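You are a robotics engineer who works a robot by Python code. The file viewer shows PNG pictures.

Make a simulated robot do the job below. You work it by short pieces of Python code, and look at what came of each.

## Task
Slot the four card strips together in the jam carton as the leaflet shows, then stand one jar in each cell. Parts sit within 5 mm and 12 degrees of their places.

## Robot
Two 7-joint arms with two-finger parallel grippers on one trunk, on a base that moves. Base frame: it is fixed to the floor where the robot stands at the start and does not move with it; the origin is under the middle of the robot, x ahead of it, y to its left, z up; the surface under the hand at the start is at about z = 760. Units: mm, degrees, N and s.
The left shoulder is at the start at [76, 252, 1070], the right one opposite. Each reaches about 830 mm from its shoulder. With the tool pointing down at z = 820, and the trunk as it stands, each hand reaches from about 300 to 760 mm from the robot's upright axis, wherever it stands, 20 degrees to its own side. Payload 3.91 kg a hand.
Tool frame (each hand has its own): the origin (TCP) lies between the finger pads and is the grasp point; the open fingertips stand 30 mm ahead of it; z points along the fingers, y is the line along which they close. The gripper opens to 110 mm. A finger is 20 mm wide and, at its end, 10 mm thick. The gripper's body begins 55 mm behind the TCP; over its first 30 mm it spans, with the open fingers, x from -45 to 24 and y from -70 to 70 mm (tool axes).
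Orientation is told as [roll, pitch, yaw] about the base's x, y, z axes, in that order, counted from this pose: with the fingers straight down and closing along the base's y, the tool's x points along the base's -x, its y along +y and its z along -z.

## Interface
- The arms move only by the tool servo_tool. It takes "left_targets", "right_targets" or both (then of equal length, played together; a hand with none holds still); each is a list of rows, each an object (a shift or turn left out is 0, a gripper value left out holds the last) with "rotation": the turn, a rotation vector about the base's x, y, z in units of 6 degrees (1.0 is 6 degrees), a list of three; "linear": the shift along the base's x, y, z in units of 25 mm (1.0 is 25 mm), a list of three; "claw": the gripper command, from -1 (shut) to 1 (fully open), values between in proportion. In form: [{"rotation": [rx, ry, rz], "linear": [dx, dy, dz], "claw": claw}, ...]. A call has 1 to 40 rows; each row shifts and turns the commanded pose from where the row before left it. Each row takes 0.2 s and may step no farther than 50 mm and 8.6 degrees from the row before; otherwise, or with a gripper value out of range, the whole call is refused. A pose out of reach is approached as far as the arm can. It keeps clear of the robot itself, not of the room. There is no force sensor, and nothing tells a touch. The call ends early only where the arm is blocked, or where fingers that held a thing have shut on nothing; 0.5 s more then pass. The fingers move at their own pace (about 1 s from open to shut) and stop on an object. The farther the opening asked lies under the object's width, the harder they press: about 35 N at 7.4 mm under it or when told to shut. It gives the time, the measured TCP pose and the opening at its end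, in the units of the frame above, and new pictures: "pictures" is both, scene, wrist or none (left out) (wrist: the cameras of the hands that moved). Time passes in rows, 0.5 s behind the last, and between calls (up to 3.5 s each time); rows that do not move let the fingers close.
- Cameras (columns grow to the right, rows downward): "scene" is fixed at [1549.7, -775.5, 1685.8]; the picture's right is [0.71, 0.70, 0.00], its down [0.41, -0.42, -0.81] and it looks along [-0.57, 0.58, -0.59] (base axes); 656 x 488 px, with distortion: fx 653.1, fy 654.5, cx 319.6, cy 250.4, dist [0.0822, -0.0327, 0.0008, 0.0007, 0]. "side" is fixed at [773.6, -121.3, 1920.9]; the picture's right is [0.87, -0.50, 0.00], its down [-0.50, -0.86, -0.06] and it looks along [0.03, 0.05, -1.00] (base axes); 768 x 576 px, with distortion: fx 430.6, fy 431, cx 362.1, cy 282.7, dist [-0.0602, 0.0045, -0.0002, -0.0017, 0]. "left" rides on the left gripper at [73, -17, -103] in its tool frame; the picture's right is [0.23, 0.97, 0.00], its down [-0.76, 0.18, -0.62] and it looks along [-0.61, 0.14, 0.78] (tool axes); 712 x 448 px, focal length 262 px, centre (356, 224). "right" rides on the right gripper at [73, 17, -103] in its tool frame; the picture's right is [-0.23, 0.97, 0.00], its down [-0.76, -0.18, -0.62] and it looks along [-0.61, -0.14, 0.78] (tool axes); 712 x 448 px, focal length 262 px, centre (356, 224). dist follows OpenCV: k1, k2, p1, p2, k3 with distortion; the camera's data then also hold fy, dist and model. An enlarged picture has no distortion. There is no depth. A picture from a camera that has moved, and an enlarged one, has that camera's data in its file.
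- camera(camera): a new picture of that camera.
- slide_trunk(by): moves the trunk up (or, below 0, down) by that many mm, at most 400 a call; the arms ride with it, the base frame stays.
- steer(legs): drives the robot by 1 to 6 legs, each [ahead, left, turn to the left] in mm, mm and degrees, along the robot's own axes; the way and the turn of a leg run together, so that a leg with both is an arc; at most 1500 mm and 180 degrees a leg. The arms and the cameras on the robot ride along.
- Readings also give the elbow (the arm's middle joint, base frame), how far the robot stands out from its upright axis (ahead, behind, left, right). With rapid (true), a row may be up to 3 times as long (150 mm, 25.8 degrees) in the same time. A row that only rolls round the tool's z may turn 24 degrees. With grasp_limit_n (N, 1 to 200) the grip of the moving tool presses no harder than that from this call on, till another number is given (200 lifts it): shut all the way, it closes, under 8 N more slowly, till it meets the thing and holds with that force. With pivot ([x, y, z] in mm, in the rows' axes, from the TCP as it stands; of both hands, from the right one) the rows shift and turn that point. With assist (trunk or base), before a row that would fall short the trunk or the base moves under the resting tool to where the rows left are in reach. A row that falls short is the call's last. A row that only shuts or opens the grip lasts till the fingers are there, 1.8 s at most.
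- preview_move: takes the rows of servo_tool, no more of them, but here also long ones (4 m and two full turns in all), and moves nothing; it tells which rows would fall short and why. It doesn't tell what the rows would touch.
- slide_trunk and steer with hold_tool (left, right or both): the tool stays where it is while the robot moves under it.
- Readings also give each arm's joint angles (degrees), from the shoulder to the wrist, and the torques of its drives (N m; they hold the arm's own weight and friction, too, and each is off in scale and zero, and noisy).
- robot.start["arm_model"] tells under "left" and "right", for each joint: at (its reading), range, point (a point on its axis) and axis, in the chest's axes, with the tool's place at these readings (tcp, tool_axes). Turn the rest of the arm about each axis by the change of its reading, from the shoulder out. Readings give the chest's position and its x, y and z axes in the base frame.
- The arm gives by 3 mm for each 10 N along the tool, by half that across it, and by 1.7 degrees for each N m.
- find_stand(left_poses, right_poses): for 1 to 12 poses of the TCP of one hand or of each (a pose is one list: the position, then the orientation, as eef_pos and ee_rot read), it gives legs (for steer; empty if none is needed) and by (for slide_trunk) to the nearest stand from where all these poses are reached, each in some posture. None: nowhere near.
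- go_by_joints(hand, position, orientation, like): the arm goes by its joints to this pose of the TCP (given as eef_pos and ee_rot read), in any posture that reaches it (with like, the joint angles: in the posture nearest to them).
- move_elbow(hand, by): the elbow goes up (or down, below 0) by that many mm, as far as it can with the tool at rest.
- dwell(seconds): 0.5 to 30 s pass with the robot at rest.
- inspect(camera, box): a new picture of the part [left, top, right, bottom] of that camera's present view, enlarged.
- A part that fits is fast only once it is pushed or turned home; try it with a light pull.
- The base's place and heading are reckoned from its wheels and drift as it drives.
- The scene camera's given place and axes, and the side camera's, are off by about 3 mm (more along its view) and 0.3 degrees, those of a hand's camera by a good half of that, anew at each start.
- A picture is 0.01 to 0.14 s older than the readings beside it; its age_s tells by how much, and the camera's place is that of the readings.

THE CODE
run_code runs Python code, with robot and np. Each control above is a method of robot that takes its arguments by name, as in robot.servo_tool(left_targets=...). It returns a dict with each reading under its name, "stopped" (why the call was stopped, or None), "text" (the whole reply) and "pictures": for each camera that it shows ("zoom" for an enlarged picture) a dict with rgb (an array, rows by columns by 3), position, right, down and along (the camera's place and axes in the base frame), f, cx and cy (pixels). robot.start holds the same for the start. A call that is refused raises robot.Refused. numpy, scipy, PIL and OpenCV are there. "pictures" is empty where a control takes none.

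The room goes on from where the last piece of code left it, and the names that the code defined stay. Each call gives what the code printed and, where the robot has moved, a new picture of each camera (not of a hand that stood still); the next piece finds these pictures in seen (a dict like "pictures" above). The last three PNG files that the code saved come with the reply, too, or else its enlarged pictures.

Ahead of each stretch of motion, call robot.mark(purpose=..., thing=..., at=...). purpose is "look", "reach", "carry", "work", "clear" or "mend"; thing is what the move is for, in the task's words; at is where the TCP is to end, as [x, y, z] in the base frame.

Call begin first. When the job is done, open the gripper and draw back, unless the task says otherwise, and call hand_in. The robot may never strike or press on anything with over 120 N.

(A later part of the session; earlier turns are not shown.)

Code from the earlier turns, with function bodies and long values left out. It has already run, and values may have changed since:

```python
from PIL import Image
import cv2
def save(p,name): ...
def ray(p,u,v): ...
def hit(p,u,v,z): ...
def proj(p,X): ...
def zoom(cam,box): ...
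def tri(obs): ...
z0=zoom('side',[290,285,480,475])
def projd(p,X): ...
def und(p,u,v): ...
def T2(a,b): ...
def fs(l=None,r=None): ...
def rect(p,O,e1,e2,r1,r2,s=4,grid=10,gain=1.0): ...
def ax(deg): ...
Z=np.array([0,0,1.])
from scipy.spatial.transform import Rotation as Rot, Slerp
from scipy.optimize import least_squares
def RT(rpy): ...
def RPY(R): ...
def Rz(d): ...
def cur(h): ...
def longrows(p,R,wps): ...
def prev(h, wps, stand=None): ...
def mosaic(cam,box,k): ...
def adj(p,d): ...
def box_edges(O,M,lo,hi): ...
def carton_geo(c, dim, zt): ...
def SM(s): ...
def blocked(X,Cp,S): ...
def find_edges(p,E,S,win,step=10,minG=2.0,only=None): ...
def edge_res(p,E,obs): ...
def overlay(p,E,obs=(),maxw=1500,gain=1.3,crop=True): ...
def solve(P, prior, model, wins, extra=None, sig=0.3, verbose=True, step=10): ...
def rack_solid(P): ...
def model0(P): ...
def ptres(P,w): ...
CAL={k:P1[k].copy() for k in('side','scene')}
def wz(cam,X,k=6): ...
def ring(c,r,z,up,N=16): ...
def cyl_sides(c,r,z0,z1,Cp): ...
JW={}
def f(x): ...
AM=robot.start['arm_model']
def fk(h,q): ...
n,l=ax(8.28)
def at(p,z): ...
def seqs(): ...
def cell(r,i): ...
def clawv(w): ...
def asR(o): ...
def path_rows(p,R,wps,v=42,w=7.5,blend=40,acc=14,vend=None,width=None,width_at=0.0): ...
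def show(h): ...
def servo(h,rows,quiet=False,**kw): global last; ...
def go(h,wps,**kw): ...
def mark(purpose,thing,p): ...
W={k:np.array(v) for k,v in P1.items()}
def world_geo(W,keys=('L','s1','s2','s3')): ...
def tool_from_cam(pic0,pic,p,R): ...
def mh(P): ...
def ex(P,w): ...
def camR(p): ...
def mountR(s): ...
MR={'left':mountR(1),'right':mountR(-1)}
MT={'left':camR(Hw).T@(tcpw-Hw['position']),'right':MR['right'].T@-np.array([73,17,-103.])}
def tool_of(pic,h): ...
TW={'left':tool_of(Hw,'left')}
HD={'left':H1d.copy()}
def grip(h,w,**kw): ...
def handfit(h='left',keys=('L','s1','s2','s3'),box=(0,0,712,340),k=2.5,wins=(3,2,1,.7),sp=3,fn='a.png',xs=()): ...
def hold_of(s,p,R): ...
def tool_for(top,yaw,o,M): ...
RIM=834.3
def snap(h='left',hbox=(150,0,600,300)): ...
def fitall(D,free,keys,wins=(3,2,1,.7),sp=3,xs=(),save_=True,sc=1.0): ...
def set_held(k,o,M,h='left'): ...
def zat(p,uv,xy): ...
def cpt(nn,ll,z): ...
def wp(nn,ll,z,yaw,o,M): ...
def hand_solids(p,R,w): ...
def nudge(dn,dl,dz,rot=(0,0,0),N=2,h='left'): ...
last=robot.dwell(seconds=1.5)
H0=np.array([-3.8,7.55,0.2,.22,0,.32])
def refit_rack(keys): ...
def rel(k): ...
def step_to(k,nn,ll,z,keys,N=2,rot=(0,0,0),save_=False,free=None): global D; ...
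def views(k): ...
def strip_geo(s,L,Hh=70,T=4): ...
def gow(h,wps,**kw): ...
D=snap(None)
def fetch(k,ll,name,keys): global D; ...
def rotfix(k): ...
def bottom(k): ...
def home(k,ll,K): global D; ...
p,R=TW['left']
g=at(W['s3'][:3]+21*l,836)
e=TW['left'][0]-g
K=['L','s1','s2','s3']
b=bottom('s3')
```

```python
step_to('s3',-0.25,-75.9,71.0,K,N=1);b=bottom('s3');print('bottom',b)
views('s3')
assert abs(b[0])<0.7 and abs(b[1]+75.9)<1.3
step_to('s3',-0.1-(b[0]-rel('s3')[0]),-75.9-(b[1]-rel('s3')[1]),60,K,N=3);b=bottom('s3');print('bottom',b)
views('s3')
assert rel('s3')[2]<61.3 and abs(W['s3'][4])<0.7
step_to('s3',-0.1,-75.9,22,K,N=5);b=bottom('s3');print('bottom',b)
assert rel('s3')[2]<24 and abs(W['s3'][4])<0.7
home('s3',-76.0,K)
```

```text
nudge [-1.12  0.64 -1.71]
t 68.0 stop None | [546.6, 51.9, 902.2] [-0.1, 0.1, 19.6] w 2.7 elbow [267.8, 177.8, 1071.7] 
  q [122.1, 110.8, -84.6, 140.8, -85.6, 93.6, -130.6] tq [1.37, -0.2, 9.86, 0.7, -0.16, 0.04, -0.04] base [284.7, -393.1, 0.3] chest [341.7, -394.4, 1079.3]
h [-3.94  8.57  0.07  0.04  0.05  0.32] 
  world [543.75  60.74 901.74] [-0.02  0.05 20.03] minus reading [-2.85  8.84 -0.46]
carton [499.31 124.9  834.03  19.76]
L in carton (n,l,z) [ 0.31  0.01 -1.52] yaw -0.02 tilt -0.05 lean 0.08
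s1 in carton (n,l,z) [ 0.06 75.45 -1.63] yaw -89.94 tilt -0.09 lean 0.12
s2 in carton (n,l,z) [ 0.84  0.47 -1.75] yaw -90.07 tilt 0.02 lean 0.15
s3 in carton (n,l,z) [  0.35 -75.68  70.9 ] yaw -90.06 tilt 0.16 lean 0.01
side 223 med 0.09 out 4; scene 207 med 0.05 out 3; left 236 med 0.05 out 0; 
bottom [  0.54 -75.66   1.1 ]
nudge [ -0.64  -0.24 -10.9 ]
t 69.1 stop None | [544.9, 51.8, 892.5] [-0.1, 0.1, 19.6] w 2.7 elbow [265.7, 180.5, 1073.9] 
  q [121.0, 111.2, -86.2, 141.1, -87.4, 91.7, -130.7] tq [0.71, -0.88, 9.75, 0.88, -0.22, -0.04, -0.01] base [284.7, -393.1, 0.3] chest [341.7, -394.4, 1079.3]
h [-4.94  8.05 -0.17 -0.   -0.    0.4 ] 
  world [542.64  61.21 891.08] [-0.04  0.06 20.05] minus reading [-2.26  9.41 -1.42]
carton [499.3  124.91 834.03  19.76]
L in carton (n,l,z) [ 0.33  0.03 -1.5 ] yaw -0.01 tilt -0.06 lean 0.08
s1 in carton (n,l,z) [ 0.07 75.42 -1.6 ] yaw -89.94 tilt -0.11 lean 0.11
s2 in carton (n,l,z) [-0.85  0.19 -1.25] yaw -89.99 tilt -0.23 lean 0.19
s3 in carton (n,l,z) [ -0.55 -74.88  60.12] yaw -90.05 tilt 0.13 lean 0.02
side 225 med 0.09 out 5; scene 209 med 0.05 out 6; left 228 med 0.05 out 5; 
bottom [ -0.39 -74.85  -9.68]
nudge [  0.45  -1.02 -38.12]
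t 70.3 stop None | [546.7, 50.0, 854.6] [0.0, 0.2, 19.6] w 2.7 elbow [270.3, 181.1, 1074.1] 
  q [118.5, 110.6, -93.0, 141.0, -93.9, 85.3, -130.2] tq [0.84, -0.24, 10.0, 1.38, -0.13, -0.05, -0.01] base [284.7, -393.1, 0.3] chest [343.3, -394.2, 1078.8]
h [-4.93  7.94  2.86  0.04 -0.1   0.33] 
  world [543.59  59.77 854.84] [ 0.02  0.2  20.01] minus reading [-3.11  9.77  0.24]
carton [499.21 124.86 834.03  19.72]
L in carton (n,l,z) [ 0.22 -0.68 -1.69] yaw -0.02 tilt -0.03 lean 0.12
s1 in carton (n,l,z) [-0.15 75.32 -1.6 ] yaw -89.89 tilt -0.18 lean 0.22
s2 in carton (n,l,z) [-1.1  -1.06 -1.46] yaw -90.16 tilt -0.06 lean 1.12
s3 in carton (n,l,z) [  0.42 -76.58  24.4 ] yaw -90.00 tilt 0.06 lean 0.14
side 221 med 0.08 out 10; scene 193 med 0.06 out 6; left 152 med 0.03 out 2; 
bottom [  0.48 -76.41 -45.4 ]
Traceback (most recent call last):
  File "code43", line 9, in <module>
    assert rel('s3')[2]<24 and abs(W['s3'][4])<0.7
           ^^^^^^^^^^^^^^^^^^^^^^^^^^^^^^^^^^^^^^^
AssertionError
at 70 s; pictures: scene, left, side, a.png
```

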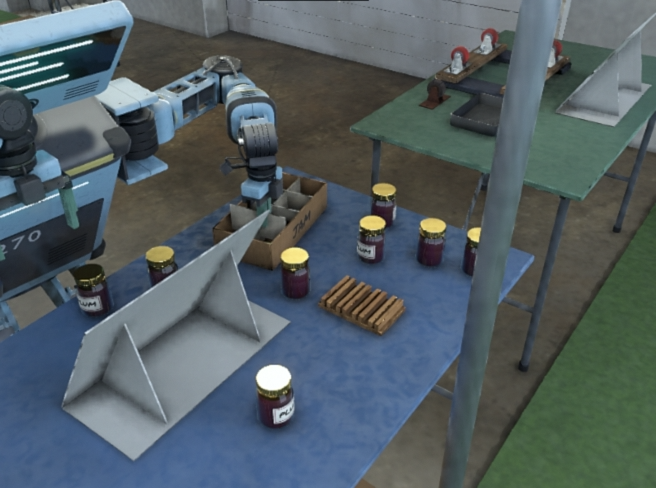

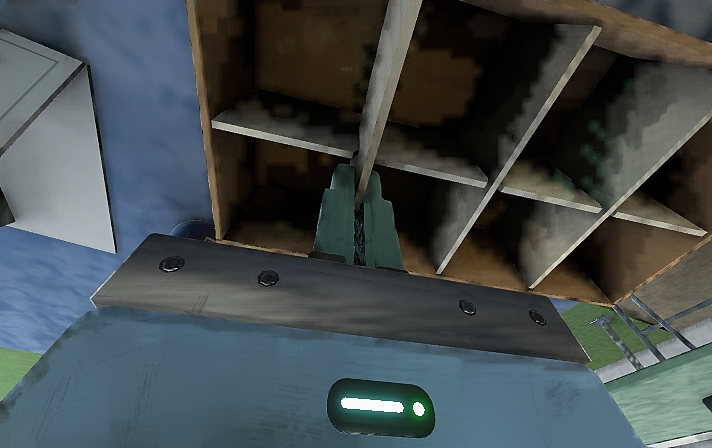

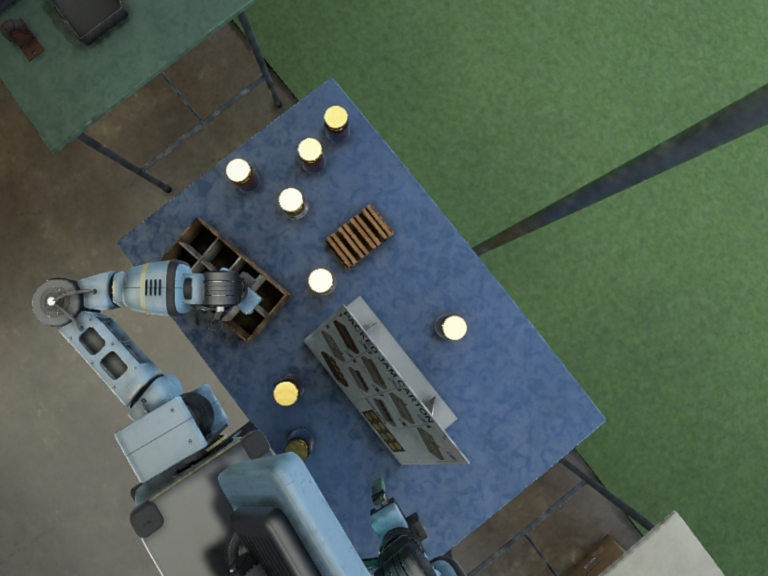

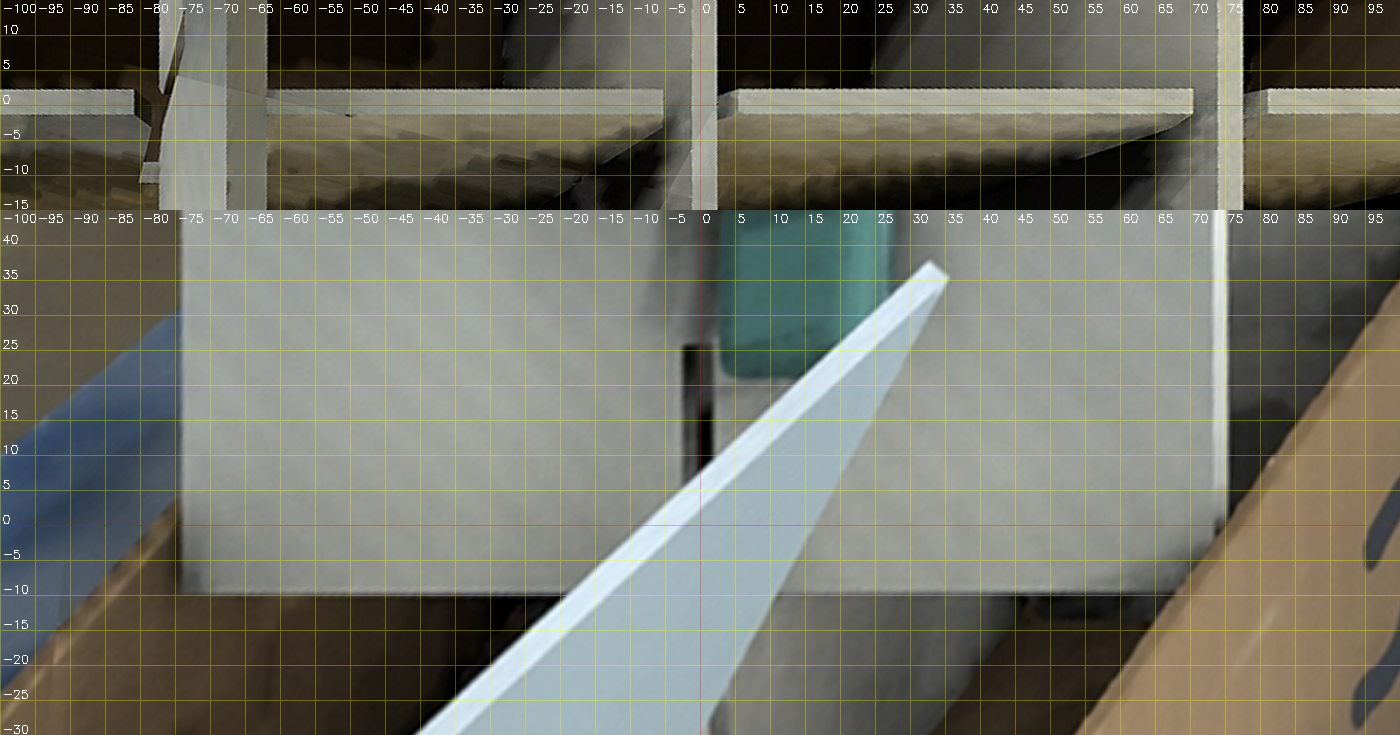

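```python
home('s3',-76.1,K)
```

```text
t 71.5 stop None | [545.9, 51.4, 829.8] [0.0, 0.2, 19.6] w 2.7 elbow [271.6, 177.8, 1075.3] 
  q [115.7, 109.8, -96.3, 140.2, -97.9, 80.8, -129.9] tq [-0.56, -0.3, 7.2, 0.83, -0.35, -0.7, -0.07] base [284.6, -393.1, 0.3] chest [341.8, -396.1, 1077.8]
h [-4.96  7.42  0.14  0.17 -0.01  0.33] 
  world [542.52  59.63 829.17] [ 0.15  0.12 20.01] minus reading [-3.38  8.23 -0.63]
carton [499.26 124.84 834.03  19.73]
L in carton (n,l,z) [ 0.11 -0.82 -1.94] yaw -0.06 tilt 0.02 lean 0.11
s1 in carton (n,l,z) [-0.49 75.05 -1.38] yaw -89.91 tilt -0.11 lean 0.37
s2 in carton (n,l,z) [-1.88 -0.85 -1.58] yaw -90.17 tilt 0.09 lean 1.09
s3 in carton (n,l,z) [ -0.09 -76.28  -1.53] yaw -89.89 tilt -0.03 lean 0.35
side 221 med 0.07 out 13; scene 172 med 0.05 out 5; left 114 med 0.02 out 0;
at 72 s; pictures: scene, left, side, a.png, b.png
```

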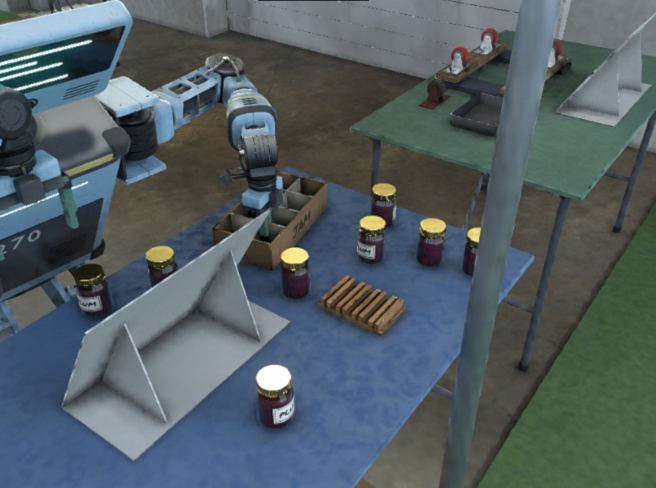

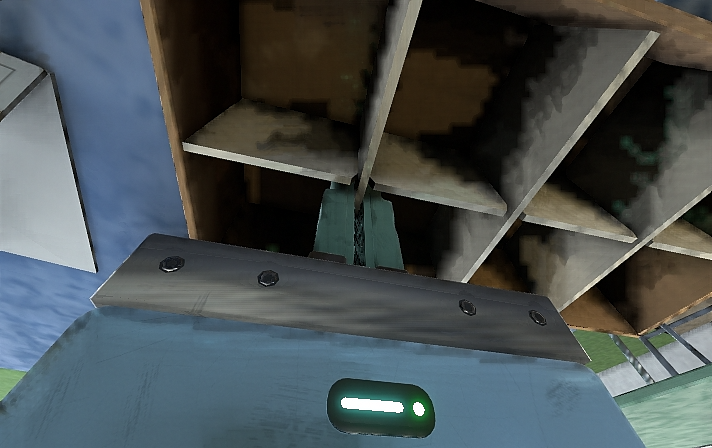

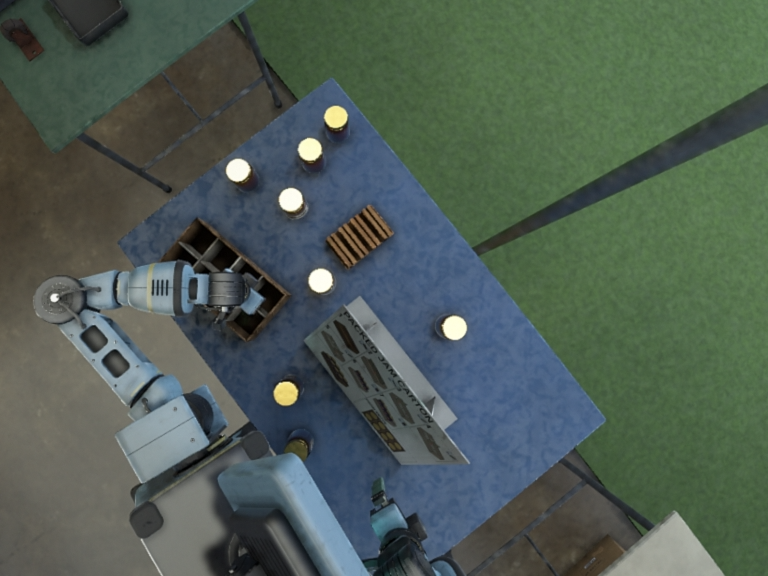

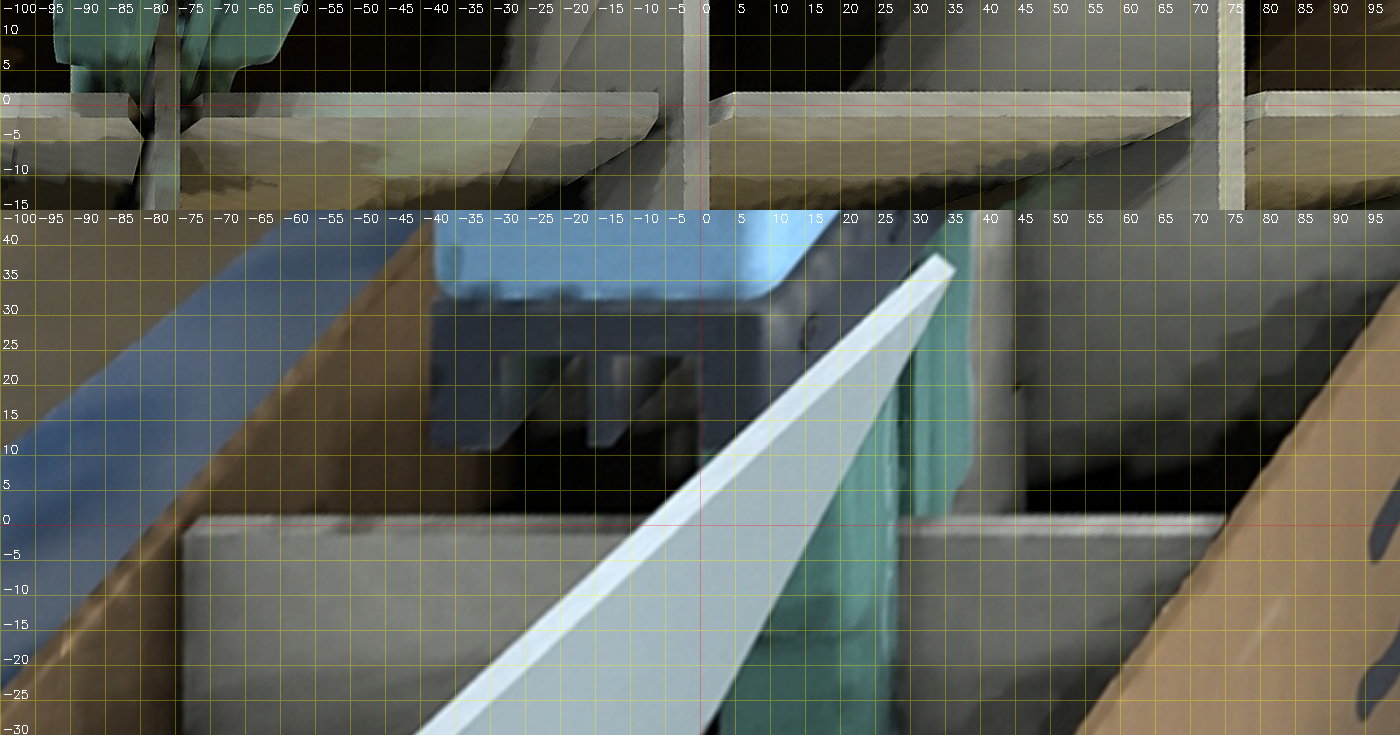

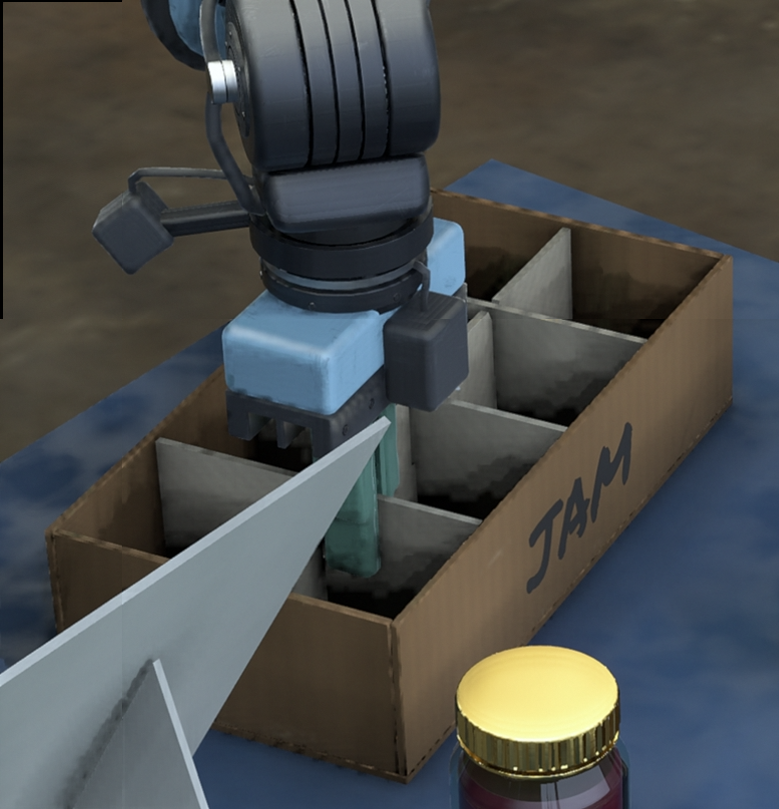

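```python
H0=np.array([-4.3,7.7,0.3,.13,0,.32]);HB={'left':H0}
ZG=868.5;YJ=64.7
def jar_geo(j,Cp,body=True):
    # j: lid-top centre x,y,z
    E=ring(j,28.8,j[2],1,24)
    if body: E=E+cyl_sides(j,32.6,j[2]-95,j[2]-32,Cp)+ring(j,32.3,j[2]-99.7,-1,24)
    return E
def jar_solids(j):
    return [(np.array(j[:3]),Rz(a),[-28.5,-13,-99],[28.5,13,-1]) for a in(0,45,90,135)]
def lidfit(h,j0,fn='a.png',wins=(4,2.5,1.5,1)):
    pic=robot.camera(camera=h)['pictures'][h];pic['cam']=h
    z=zoom(h,[215,60,505,280]);z['cam']=h;z=adj(z,HD[h]);TW[h]=tool_of(z,h);S=hand_solids(*TW[h],last[h+'_gripper_width'])
    def m(P):
        j=P['j'];E=[(A,B,Z,-Z) for A,B,_,_ in ring(j,28.6,j[2],1,36)];return [(z,E,S)]
    Q,o=solve({'j':np.array(j0[:3],float)},{'j':(j0[:3],np.array([3,3,1.]))},m,wins,verbose=False)
    r=edge_res(z,m(Q)[0][1],o[0]);p,R=TW[h]
    print('lid',Q['j'],'vs expected',Q['j']-j0[:3],'in tool',R.T@(Q['j']-p),'n',len(r),'med %.2f'%np.median(abs(r)))
    if fn: Image.fromarray(overlay(z,m(Q)[0][1],o[0],gain=1,crop=False)).save(fn)
    return Q['j']
for k,ll in(('s1',75.1),('s2',-0.7),('s3',-76.3)): W[k]=np.r_[cpt(0,ll,-1.6),W['c'][3]-90,0,0.3]
p,R=TW['left'];mark('clear','third short card strip',at(p,905))
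servo('left',[{'claw':clawv(30)}],quiet=True)
g=at(JW['E'],ZG);HD['left']=H0.copy();TW['left']=(p-[0,0,2.5],R)
mark('reach','jar',g)
gow('left',[(at(p,872),R),(at(p,915),R),(at(g,915),YJ),(g+[0,0,14],YJ)],v=40,blend=[0,20,15],acc=10,vend=8,width=80,width_at=0.3)
j=lidfit('left',JW['E'])
```

```text
t 75.5 stop None | [720.1, -18.8, 883.3] [-0.3, -0.1, 64.2] w 79.5 elbow [475.7, 168.7, 1064.5] 
  q [118.0, 74.3, -85.1, 117.9, -90.5, 91.4, -72.5] tq [8.95, 0.22, 12.54, 1.01, -0.21, -0.07, -0.05] base [284.7, -393.1, 0.3] chest [341.8, -395.0, 1079.6]
  world [715.87  -9.12 881.61] [-0.18 -0.17 64.68] err [-1.56 -0.66 -0.89]
lid [716.31  -9.2  859.52] vs expected [-1.12 -0.74  1.33] in tool [-0.05 -0.36 22.1 ] n 36 med 0.09
at 76 s; pictures: scene, left, side, a.png
```

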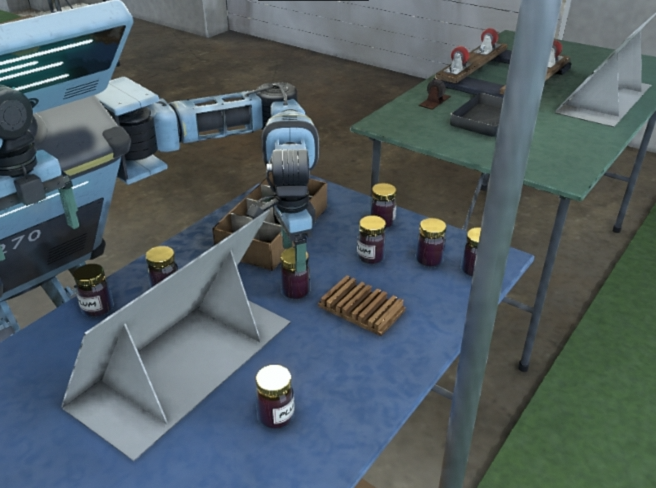

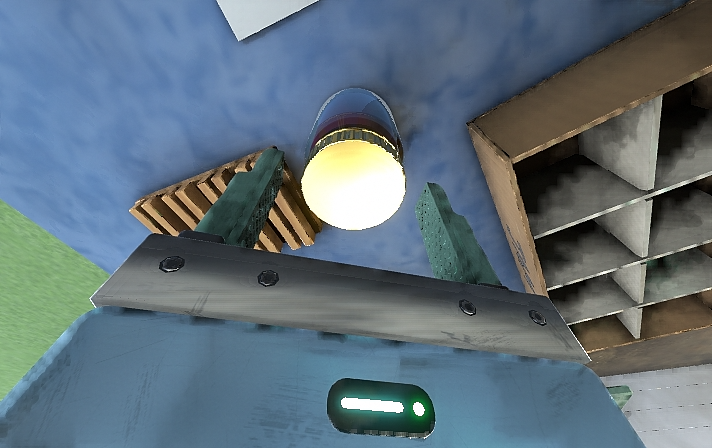

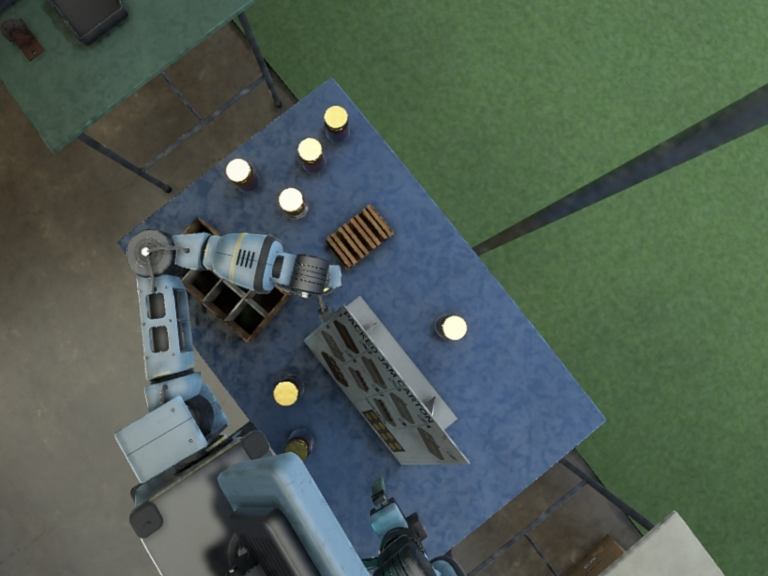

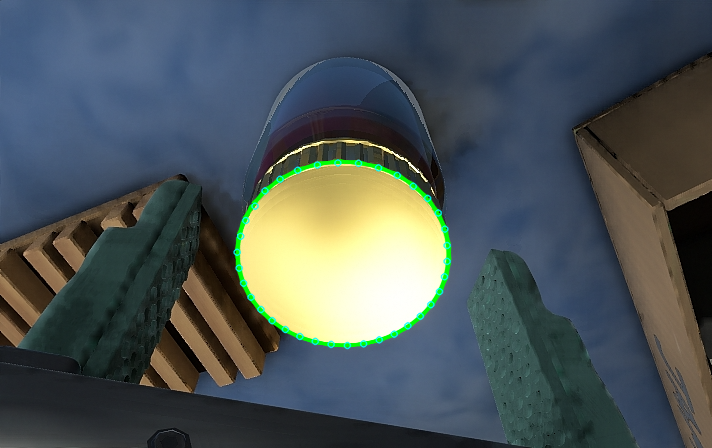

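```python
LO=np.array([744,-94.5,1023.4]);LB=hit(adj(z0,CAL['side']),141,164,761);ld=(LB-LO);Ll=np.linalg.norm(ld);ld/=Ll;print(LB,Ll)
def leafdist(X):
    X=np.atleast_2d(X)-LO;a=np.clip(X@ld,0,Ll);b=np.clip(X@(-l),0,419);return np.linalg.norm(X-a[:,None]*ld-b[:,None]*(-l),axis=1)-3
import itertools
def hand_pts(p,R,h='left'):
    c=MR[h]@-MT[h];G=np.linspace(-1,1,5)
    cam=np.array([c+MR[h]@[15*a,15*b,-12+13*d] for a,b,d in itertools.product(G,G,G)])
    body=np.array([[27*a,72*b,-75+20*d] for a,b,d in itertools.product(G,np.linspace(-1,1,9),G)]+[[-47,20*b,-90+20*d] for b,d in itertools.product(G,G)])
    wr=np.array([[r*np.cos(t),r*np.sin(t),z] for t in np.linspace(0,6.28,16) for r,z in((40,-110),(50,-140),(60,-170),(60,-210))])
    return [p+P@R.T for P in(cam,body,wr)]
p,R=TW['left']
for y in(64.7,50,40,30):
    for z in(882,868,910,950): print(y,z,[round(leafdist(P).min()) for P in hand_pts(at(p,z),RT([0,0,y]))],end=' | ')
    print()
z1=zoom('side',[290,285,480,475]);Image.fromarray(np.hstack([z1['rgb'],cv2.absdiff(z1['rgb'],z0['rgb'])*2])).save('a.png')
save(wz('scene',[710,-70,990],4),'b.png')
```

```text
[ 595.38 -114.93  761.  ] 302.2583696480146
64.7 882 [3, 48, 37] | 64.7 868 [-1, 52, 31] | 64.7 910 [16, 39, 45] | 64.7 950 [36, 36, 59] | 
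50 882 [23, 35, 38] | 50 868 [16, 40, 33] | 50 910 [36, 23, 46] | 50 950 [55, 18, 60] | 
40 882 [36, 23, 37] | 40 868 [30, 29, 31] | 40 910 [49, 13, 45] | 40 950 [68, 10, 59] | 
30 882 [50, 13, 37] | 30 868 [44, 18, 31] | 30 910 [62, 9, 45] | 30 950 [80, 9, 59] |
at 76 s; pictures: a.png, b.png
```

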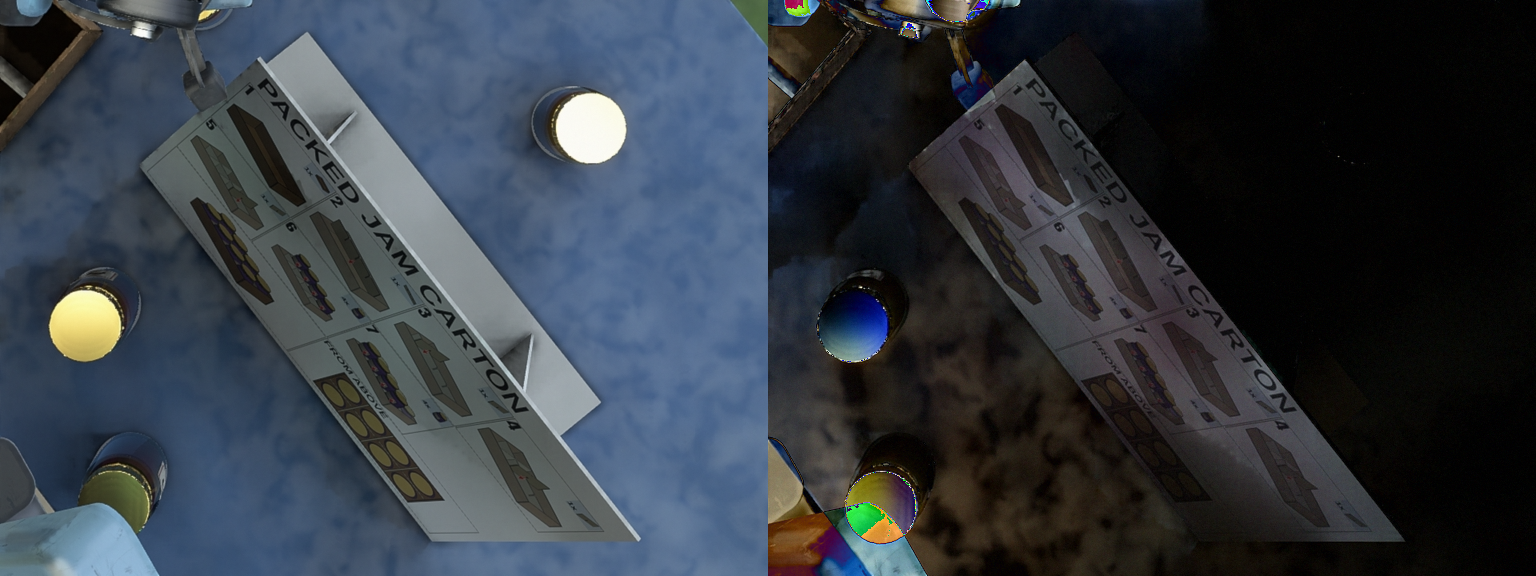

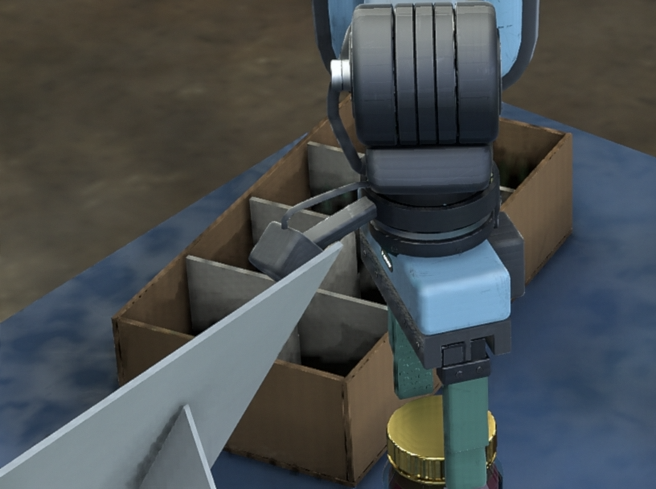

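```python
def cellw(r,i):
    ls=[150.4+2,rel('s1')[1],rel('s2')[1],rel('s3')[1],-150.4-2]
    return cpt(r*38.3,(ls[i]+ls[i+1])/2,0)
ZL=862.1   # lid top when the jar stands in the carton
PLACED={}
def take(h,j,yaw):
    R=asR(yaw);o=np.array([0,-0.4 if h=='left' else 0,9.0])
    gow(h,[(j-R@o,R)],v=14,acc=8,w=8)
    grip(h,0);assert 53<last[h+'_gripper_width']<62
    p,R=TW[h];j=lidfit(h,p+R@o,fn=None,wins=(3,2,1));p,R=TW[h]
    return R.T@(j-p),R.T@Z
def hoverfit(h,o,up,tgt,hbox=(0,0,712,300)):
    global D
    D=snap(h,hbox=hbox);p,R=TW[h]
    xs=jar_solids(p+R@o)+[(p+R@o,np.eye(3),[-31,-31,-100],[31,31,-25])]
    for q in PLACED.values(): xs+=jar_solids(q)
    c0=W['c'].copy();fitall(D,[],K,wins=(3,2,1,.7),xs=xs,save_=False)
    for k in K:
        W[k][:3]=W['c'][:3]+Rz(W['c'][3]-c0[3])@(W[k][:3]-c0[:3]);W[k][3]+=W['c'][3]-c0[3]
    p,R=TW[h];j=lidfit(h,p+R@o,fn=None,wins=(2,1));bt=j-99.7*R@up
    M=Rz(-W['c'][3]);print('lid off',M@(j-tgt),'bottom off',M@(bt-tgt))
    ims=[overlay(D[c],jar_geo(j,D[c]['position']),gain=1.3,crop=False)[:760] for c in('side','scene')]
    Image.fromarray(np.hstack(ims)).save('a.png');return j,bt
oJ,uJ=take('left',j,46)
p,R=TW['left'];tg=cellw(1,3);Rt=Rz(55-46)@R;ph=at(tg,RIM+99.7+9)-Rt@oJ
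mark('carry','jar',at(ph,872))
gow('left',[(at(p,915)+6*l,R),(at(p,962)+18*l-25*n,Rz(4)@R),(at(ph,966),Rt),(ph,Rt)],v=34,blend=[15,25,10],acc=9,vend=6)
j,bt=hoverfit('left',oJ,uJ,tg)
```

```text
t 76.6 stop None | [719.8, -19.0, 869.0] [-0.1, 0.3, 45.6] w 79.5 elbow [473.8, 169.9, 1061.2] 
  q [115.9, 74.2, -85.0, 117.5, -91.5, 89.9, -91.5] tq [8.79, -0.39, 12.62, 0.87, -0.04, 0.01, -0.13] base [284.7, -393.1, 0.3] chest [341.7, -394.9, 1079.6]
  world [717.94  -7.39 867.81] [-0.06  0.16 45.99] err [ 1.92  1.53 -0.7 ]
t 77.7 stop None | [719.6, -18.8, 869.1] [-0.2, 0.3, 45.6] w 57.7 elbow [474.6, 171.7, 1056.7] 
  q [115.8, 74.3, -85.0, 117.5, -91.5, 89.9, -91.5] tq [8.8, 0.45, 12.34, 0.73, -0.17, -0.12, -0.11] base [284.7, -393.1, 0.3] chest [341.7, -394.9, 1079.6]
  world [717.75  -7.26 867.81] [-0.14  0.14 46.01]
lid [717.62  -8.05 859.57] vs expected [-0.41 -0.47  0.76] in tool [ 0.63 -0.43  8.24] n 30 med 0.07
t 80.5 stop None | [575.7, 21.5, 951.8] [-0.2, 0.4, 54.6] w 57.7 elbow [326.5, 190.9, 1070.3] 
  q [128.4, 100.0, -79.1, 138.7, -77.3, 102.0, -85.8] tq [3.92, -1.9, 11.39, -1.09, -0.07, -0.01, -0.1] base [284.7, -393.1, 0.3] chest [342.9, -395.6, 1078.9]
  world [572.21  31.2  948.29] [-0.1   0.17 54.96] err [-1.7   0.28 -2.95]
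h [-3.31  6.65  1.35  0.24  0.13  0.27] 
  world [573.02  30.32 949.4 ] [ 0.08  0.16 54.91] minus reading [-2.68  8.82 -2.4 ]
carton [499.26 124.84 834.04  19.73]
side 184 med 0.08 out 12; scene 189 med 0.06 out 0; left 207 med 0.13 out 11; 
lid [572.88  29.52 941.26] vs expected [-0.11 -0.02  0.1 ] in tool [ 0.71 -0.36  8.15] n 30 med 0.04
lid off [ -1.18  -0.22 107.23] bottom off [-1.42  0.07  7.53]
at 81 s; pictures: scene, left, side, a.png
```

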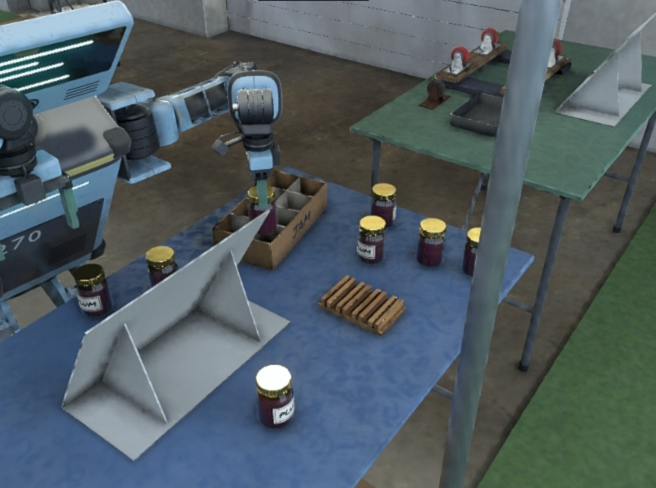

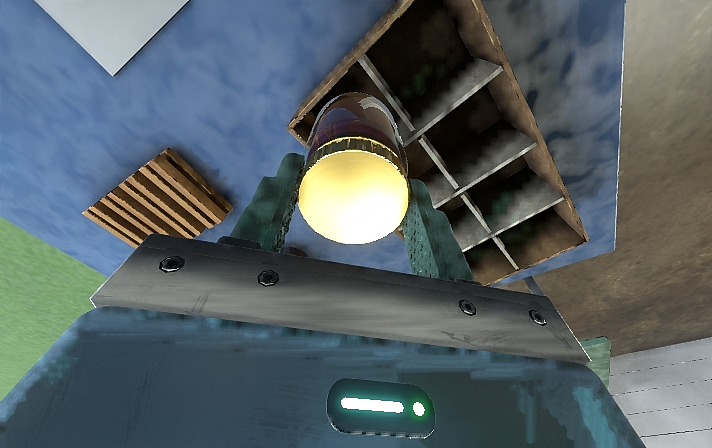

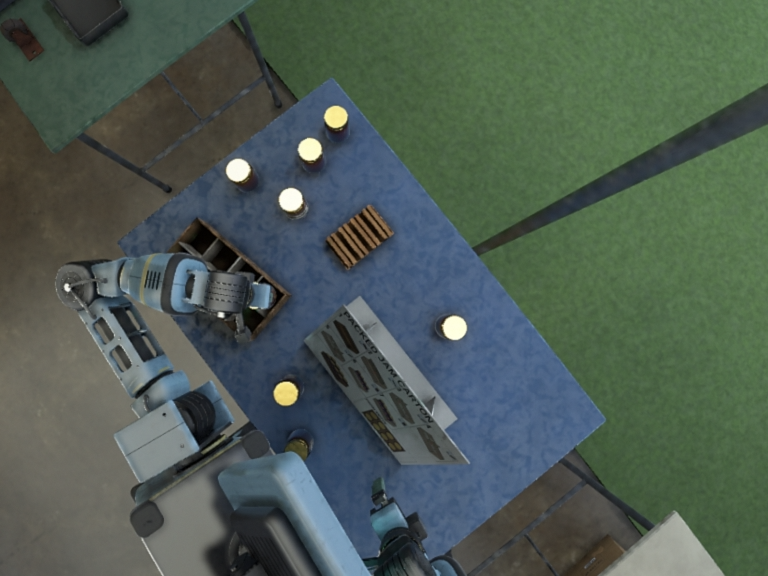

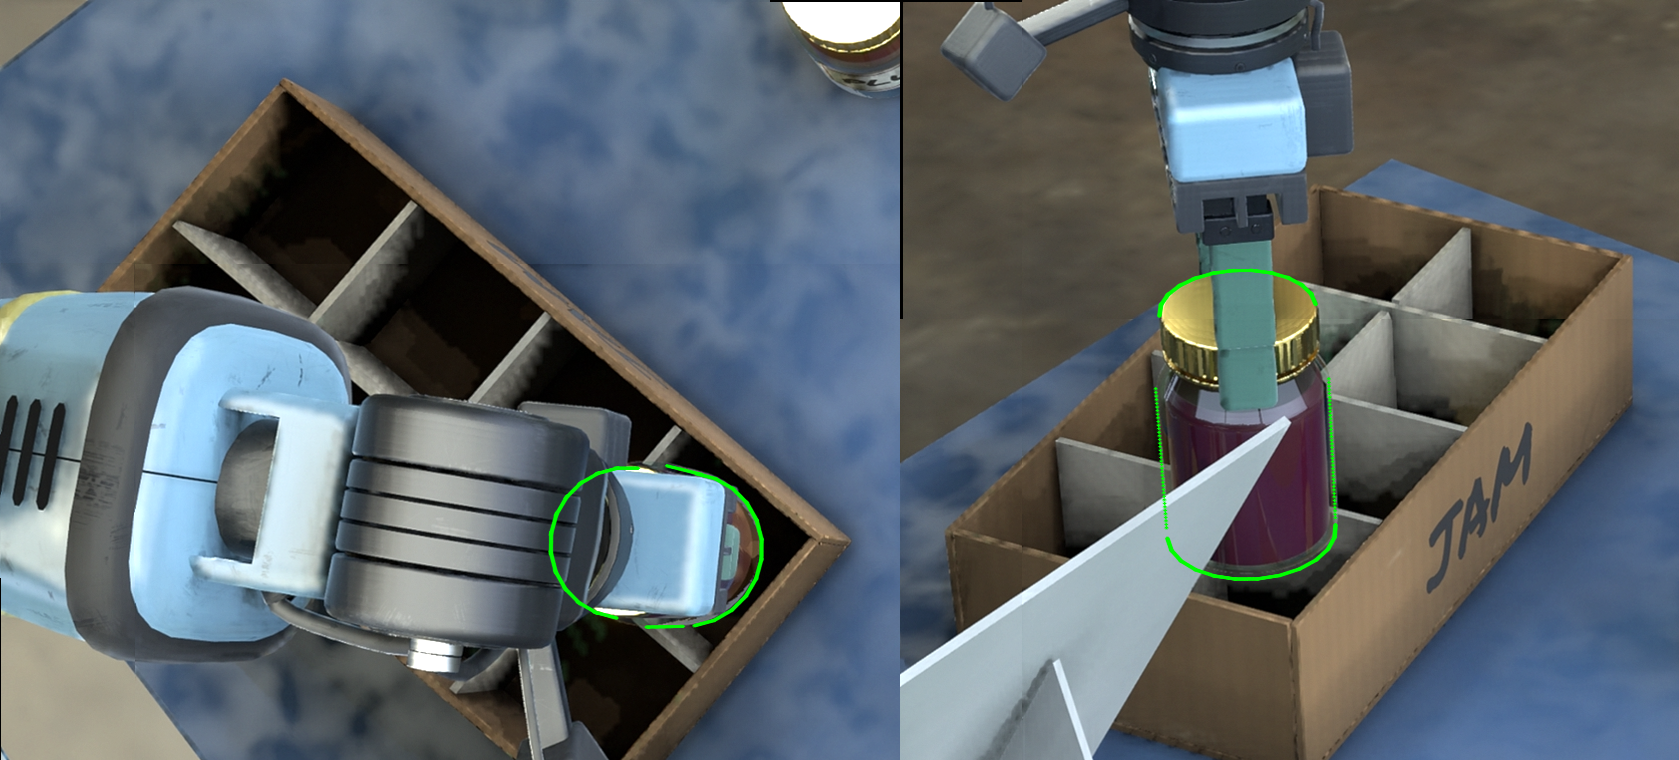

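```python
def lower(h,j,bt,tg,o):
    p,R=TW[h];d=tg-(j+2*bt)/3;d[2]=0
    gow(h,[(p+d-[0,0,5],R),(p+d+[0,0,861.5-j[2]],R)],v=20,acc=5,vend=3.5,blend=3)
    HD[h]=HB[h].copy();return hoverfit(h,o,uJ,tg)
j,bt=lower('left',j,bt,tg,oJ)
```

```text
t 82.6 stop None | [578.4, 21.6, 873.3] [-0.2, 0.4, 54.6] w 57.7 elbow [319.6, 192.5, 1070.5] 
  q [118.4, 101.6, -88.1, 140.2, -90.4, 88.4, -87.2] tq [3.17, 0.2, 10.81, 0.77, -0.15, -0.16, -0.05] base [284.7, -393.1, 0.3] chest [343.0, -395.6, 1078.9]
  world [576.29  32.26 873.54] [ 0.05  0.12 54.92] err [2.02 1.46 3.9 ]
h [-4.69  5.03 -0.88  0.18  0.11  0.16] 
  world [575.09  30.48 871.25] [-0.    0.15 54.82] minus reading [-3.31  8.88 -2.05]
carton [499.26 124.84 834.04  19.72]
side 192 med 0.10 out 16; scene 187 med 0.05 out 5; left 157 med 0.07 out 7; 
lid [575.    29.61 863.14] vs expected [-0.06 -0.09  0.13] in tool [ 0.74 -0.43  8.12] n 30 med 0.06
lid off [ 0.85 -0.86 29.11] bottom off [  0.7   -0.68 -70.59]
at 83 s; pictures: scene, left, side, a.png
```

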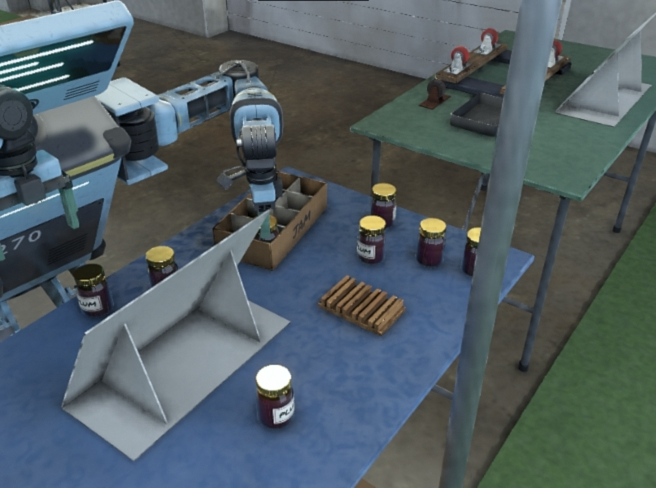

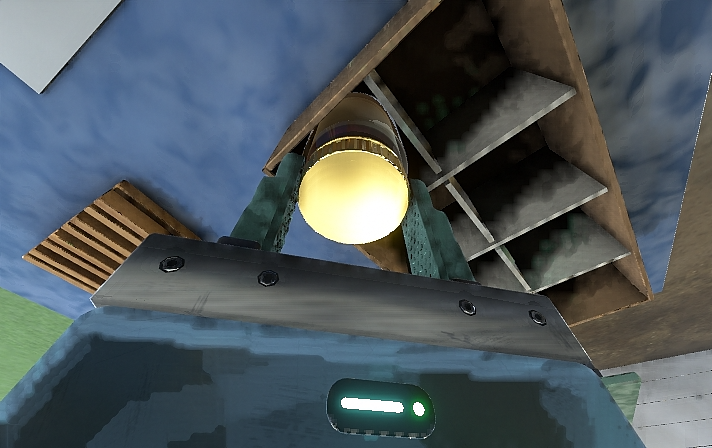

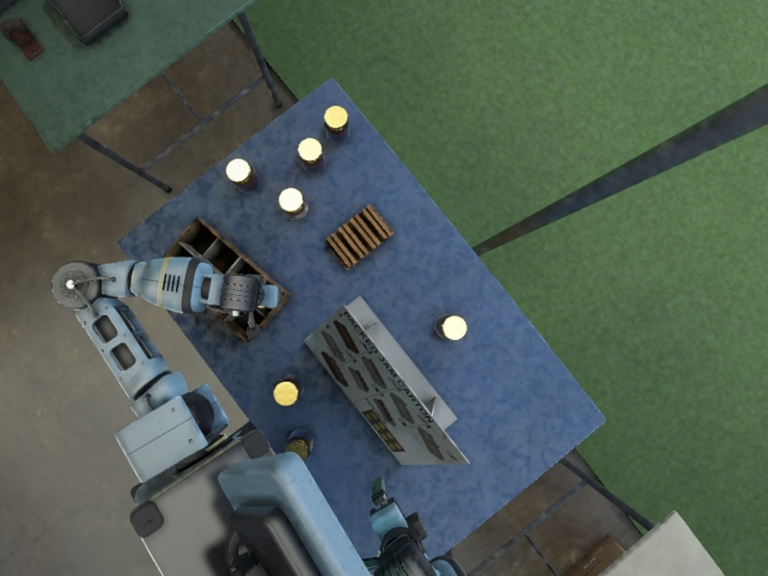

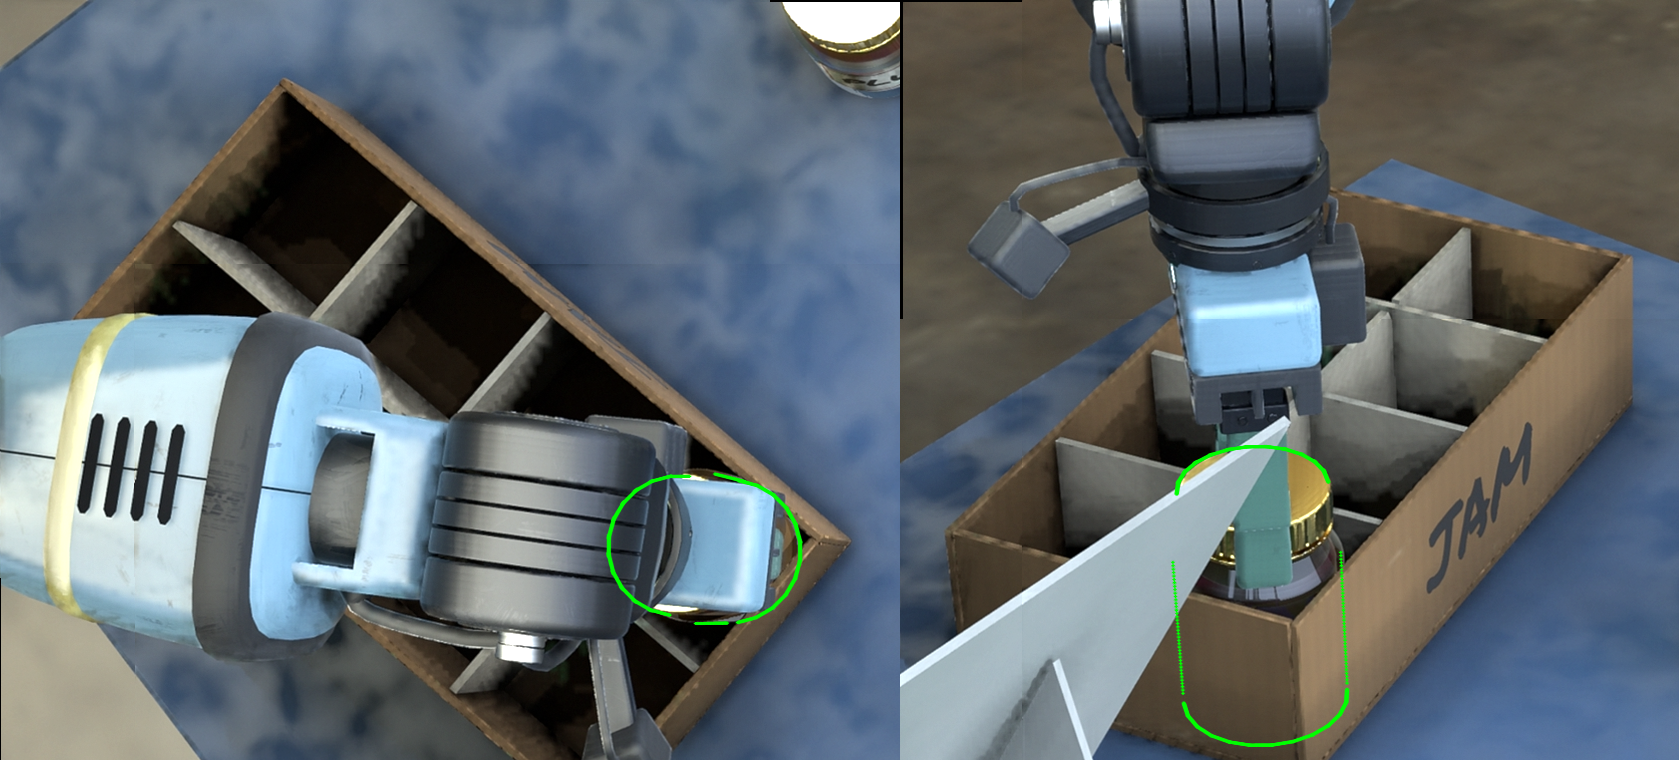

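```python
PLACED['E']=at(j,ZL)
def chest(): return np.array(last['chest position'])+HB['left'][:3],np.array(last['chest axes']).T
def arm_pts(h,q):
    c,A=chest();t,R,P=fk(h,q);return c+A@t,A@R,c+P@A.T
def armclear(P):
    out=[]
    d=P[4]-P[5];L=np.linalg.norm(d);s=np.linspace(0,L,30)
    out.append((leafdist(P[5]+s[:,None]*d/L)-np.interp(s,[0,60,90,160,215],[52,45,63,63,47])).min())
    for a,b,r in((3,4,52),(2,3,52)): out.append((leafdist(P[a]+np.linspace(0,1,20)[:,None]*(P[b]-P[a]))-r).min())
    return np.round(out)
def swivel(P,h='left'):
    u=P[5]-P[1];u/=np.linalg.norm(u);e=P[3]-P[1];e-=u*(e@u);s=np.cross(Z,u);s/=np.linalg.norm(s);up=np.cross(u,s)
    return np.degrees(np.arctan2(e@up,e@s*(1 if h=='left' else -1)))
def ik(h,p,R,sw,q0):
    rg=np.array(AM[h]['range'])
    def f(q):
        t,Q,P=arm_pts(h,q);return np.r_[t-p,3*Rot.from_matrix(Q@R.T).as_rotvec(degrees=True),0.2*(swivel(P,h)-sw)]
    so=least_squares(f,np.clip(q0,rg[:,0]+.1,rg[:,1]-.1),bounds=(rg[:,0],rg[:,1]));return so.x,np.linalg.norm(so.fun[:6])
q=np.array(last['left_joint angles']);t,Q,P=arm_pts('left',q);print(t,TW['left'][0],P[1],swivel(P))
def tl(a,b,z): return a*n+b*l+z*Z
for pt in[tl(700,-50,930),tl(850,-50,970),tl(870,-150,970),tl(880,-250,970),tl(890,-330,970),at(JW['F'],970)]:
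    q,e=ik('left',pt,asR(YJ),3,q);P=arm_pts('left',q)[2];print(pt,round(e),armclear(P),[round(leafdist(X).min()) for X in hand_pts(pt,asR(YJ))],P[3])
for sw in(3,20,35,50,65):
    for z in(970,868):
        q,e=ik('left',at(JW['F'],z),asR(YJ),sw,q);P=arm_pts('left',q)[2];print(sw,z,round(e),armclear(P),P[3],np.round(q))
save(zoom('scene',[110,40,330,200]),'a.png')
```

```text
[574.06  28.2  873.29] [575.09  30.48 871.25] [ 354.24 -135.8  1068.58] 1.2780485938204427
[699.9   51.33 930.  ] 0 [125. 296. 308.] [67, 88, 110] [ 423.5   188.43 1110.07]
[848.34  72.93 970.  ] 0 [167. 217. 251.] [111, 166, 164] [ 547.13  131.01 1125.64]
[882.53 -23.15 970.  ] 0 [113. 152. 199.] [107, 96, 127] [ 596.37   87.34 1125.45]
[ 906.83 -120.66  970.  ] 0 [ 75.  93. 136.] [116, 79, 128] [ 639.28   29.25 1124.8 ]
[ 928.25 -198.39  970.  ] 0 [65. 60. 83.] [125, 89, 137] [ 668.34  -35.88 1123.38]
[ 945.02 -275.89  970.  ] 0 [64. 52. 61.] [131, 95, 142] [ 683.63 -116.31 1121.2 ]
3 970 0 [64. 52. 61.] [ 683.63 -116.31 1121.2 ] [131.   8. -91.  45. -84.  97. -78.]
3 868 0 [  1. -11.  19.] [ 687.1  -106.59 1068.57] [122.  10. -93.  49. -88.  88. -76.]
20 970 0 [82. 78. 88.] [ 678.35 -120.82 1148.43] [ 137.    7. -108.   45.  -68.   90.  -80.]
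20 868 0 [20. 16. 41.] [ 686.18 -112.75 1099.08] [ 129.    8. -110.   49.  -72.   81.  -78.]
35 970 0 [ 94.  98. 110.] [ 672.52 -131.21 1170.19] [ 142.    5. -122.   45.  -54.   85.  -83.]
35 868 0 [32. 37. 64.] [ 683.67 -125.21 1123.47] [ 134.    6. -124.   49.  -58.   75.  -80.]
50 970 0 [104. 115. 130.] [ 666.   -146.9  1188.28] [ 147.    1. -136.   45.  -40.   80.  -87.]
50 868 0 [40. 54. 85.] [ 679.73 -143.37 1143.73] [ 139.    2. -138.   49.  -43.   70.  -85.]
65 970 0 [109. 125. 143.] [ 660.76 -162.04 1198.99] [ 149.   -2. -147.   45.  -29.   78.  -91.]
65 868 0 [44. 61. 96.] [ 676.64 -157.15 1153.72] [ 141.   -1. -147.   49.  -34.   67.  -88.]
at 83 s; pictures: a.png
```

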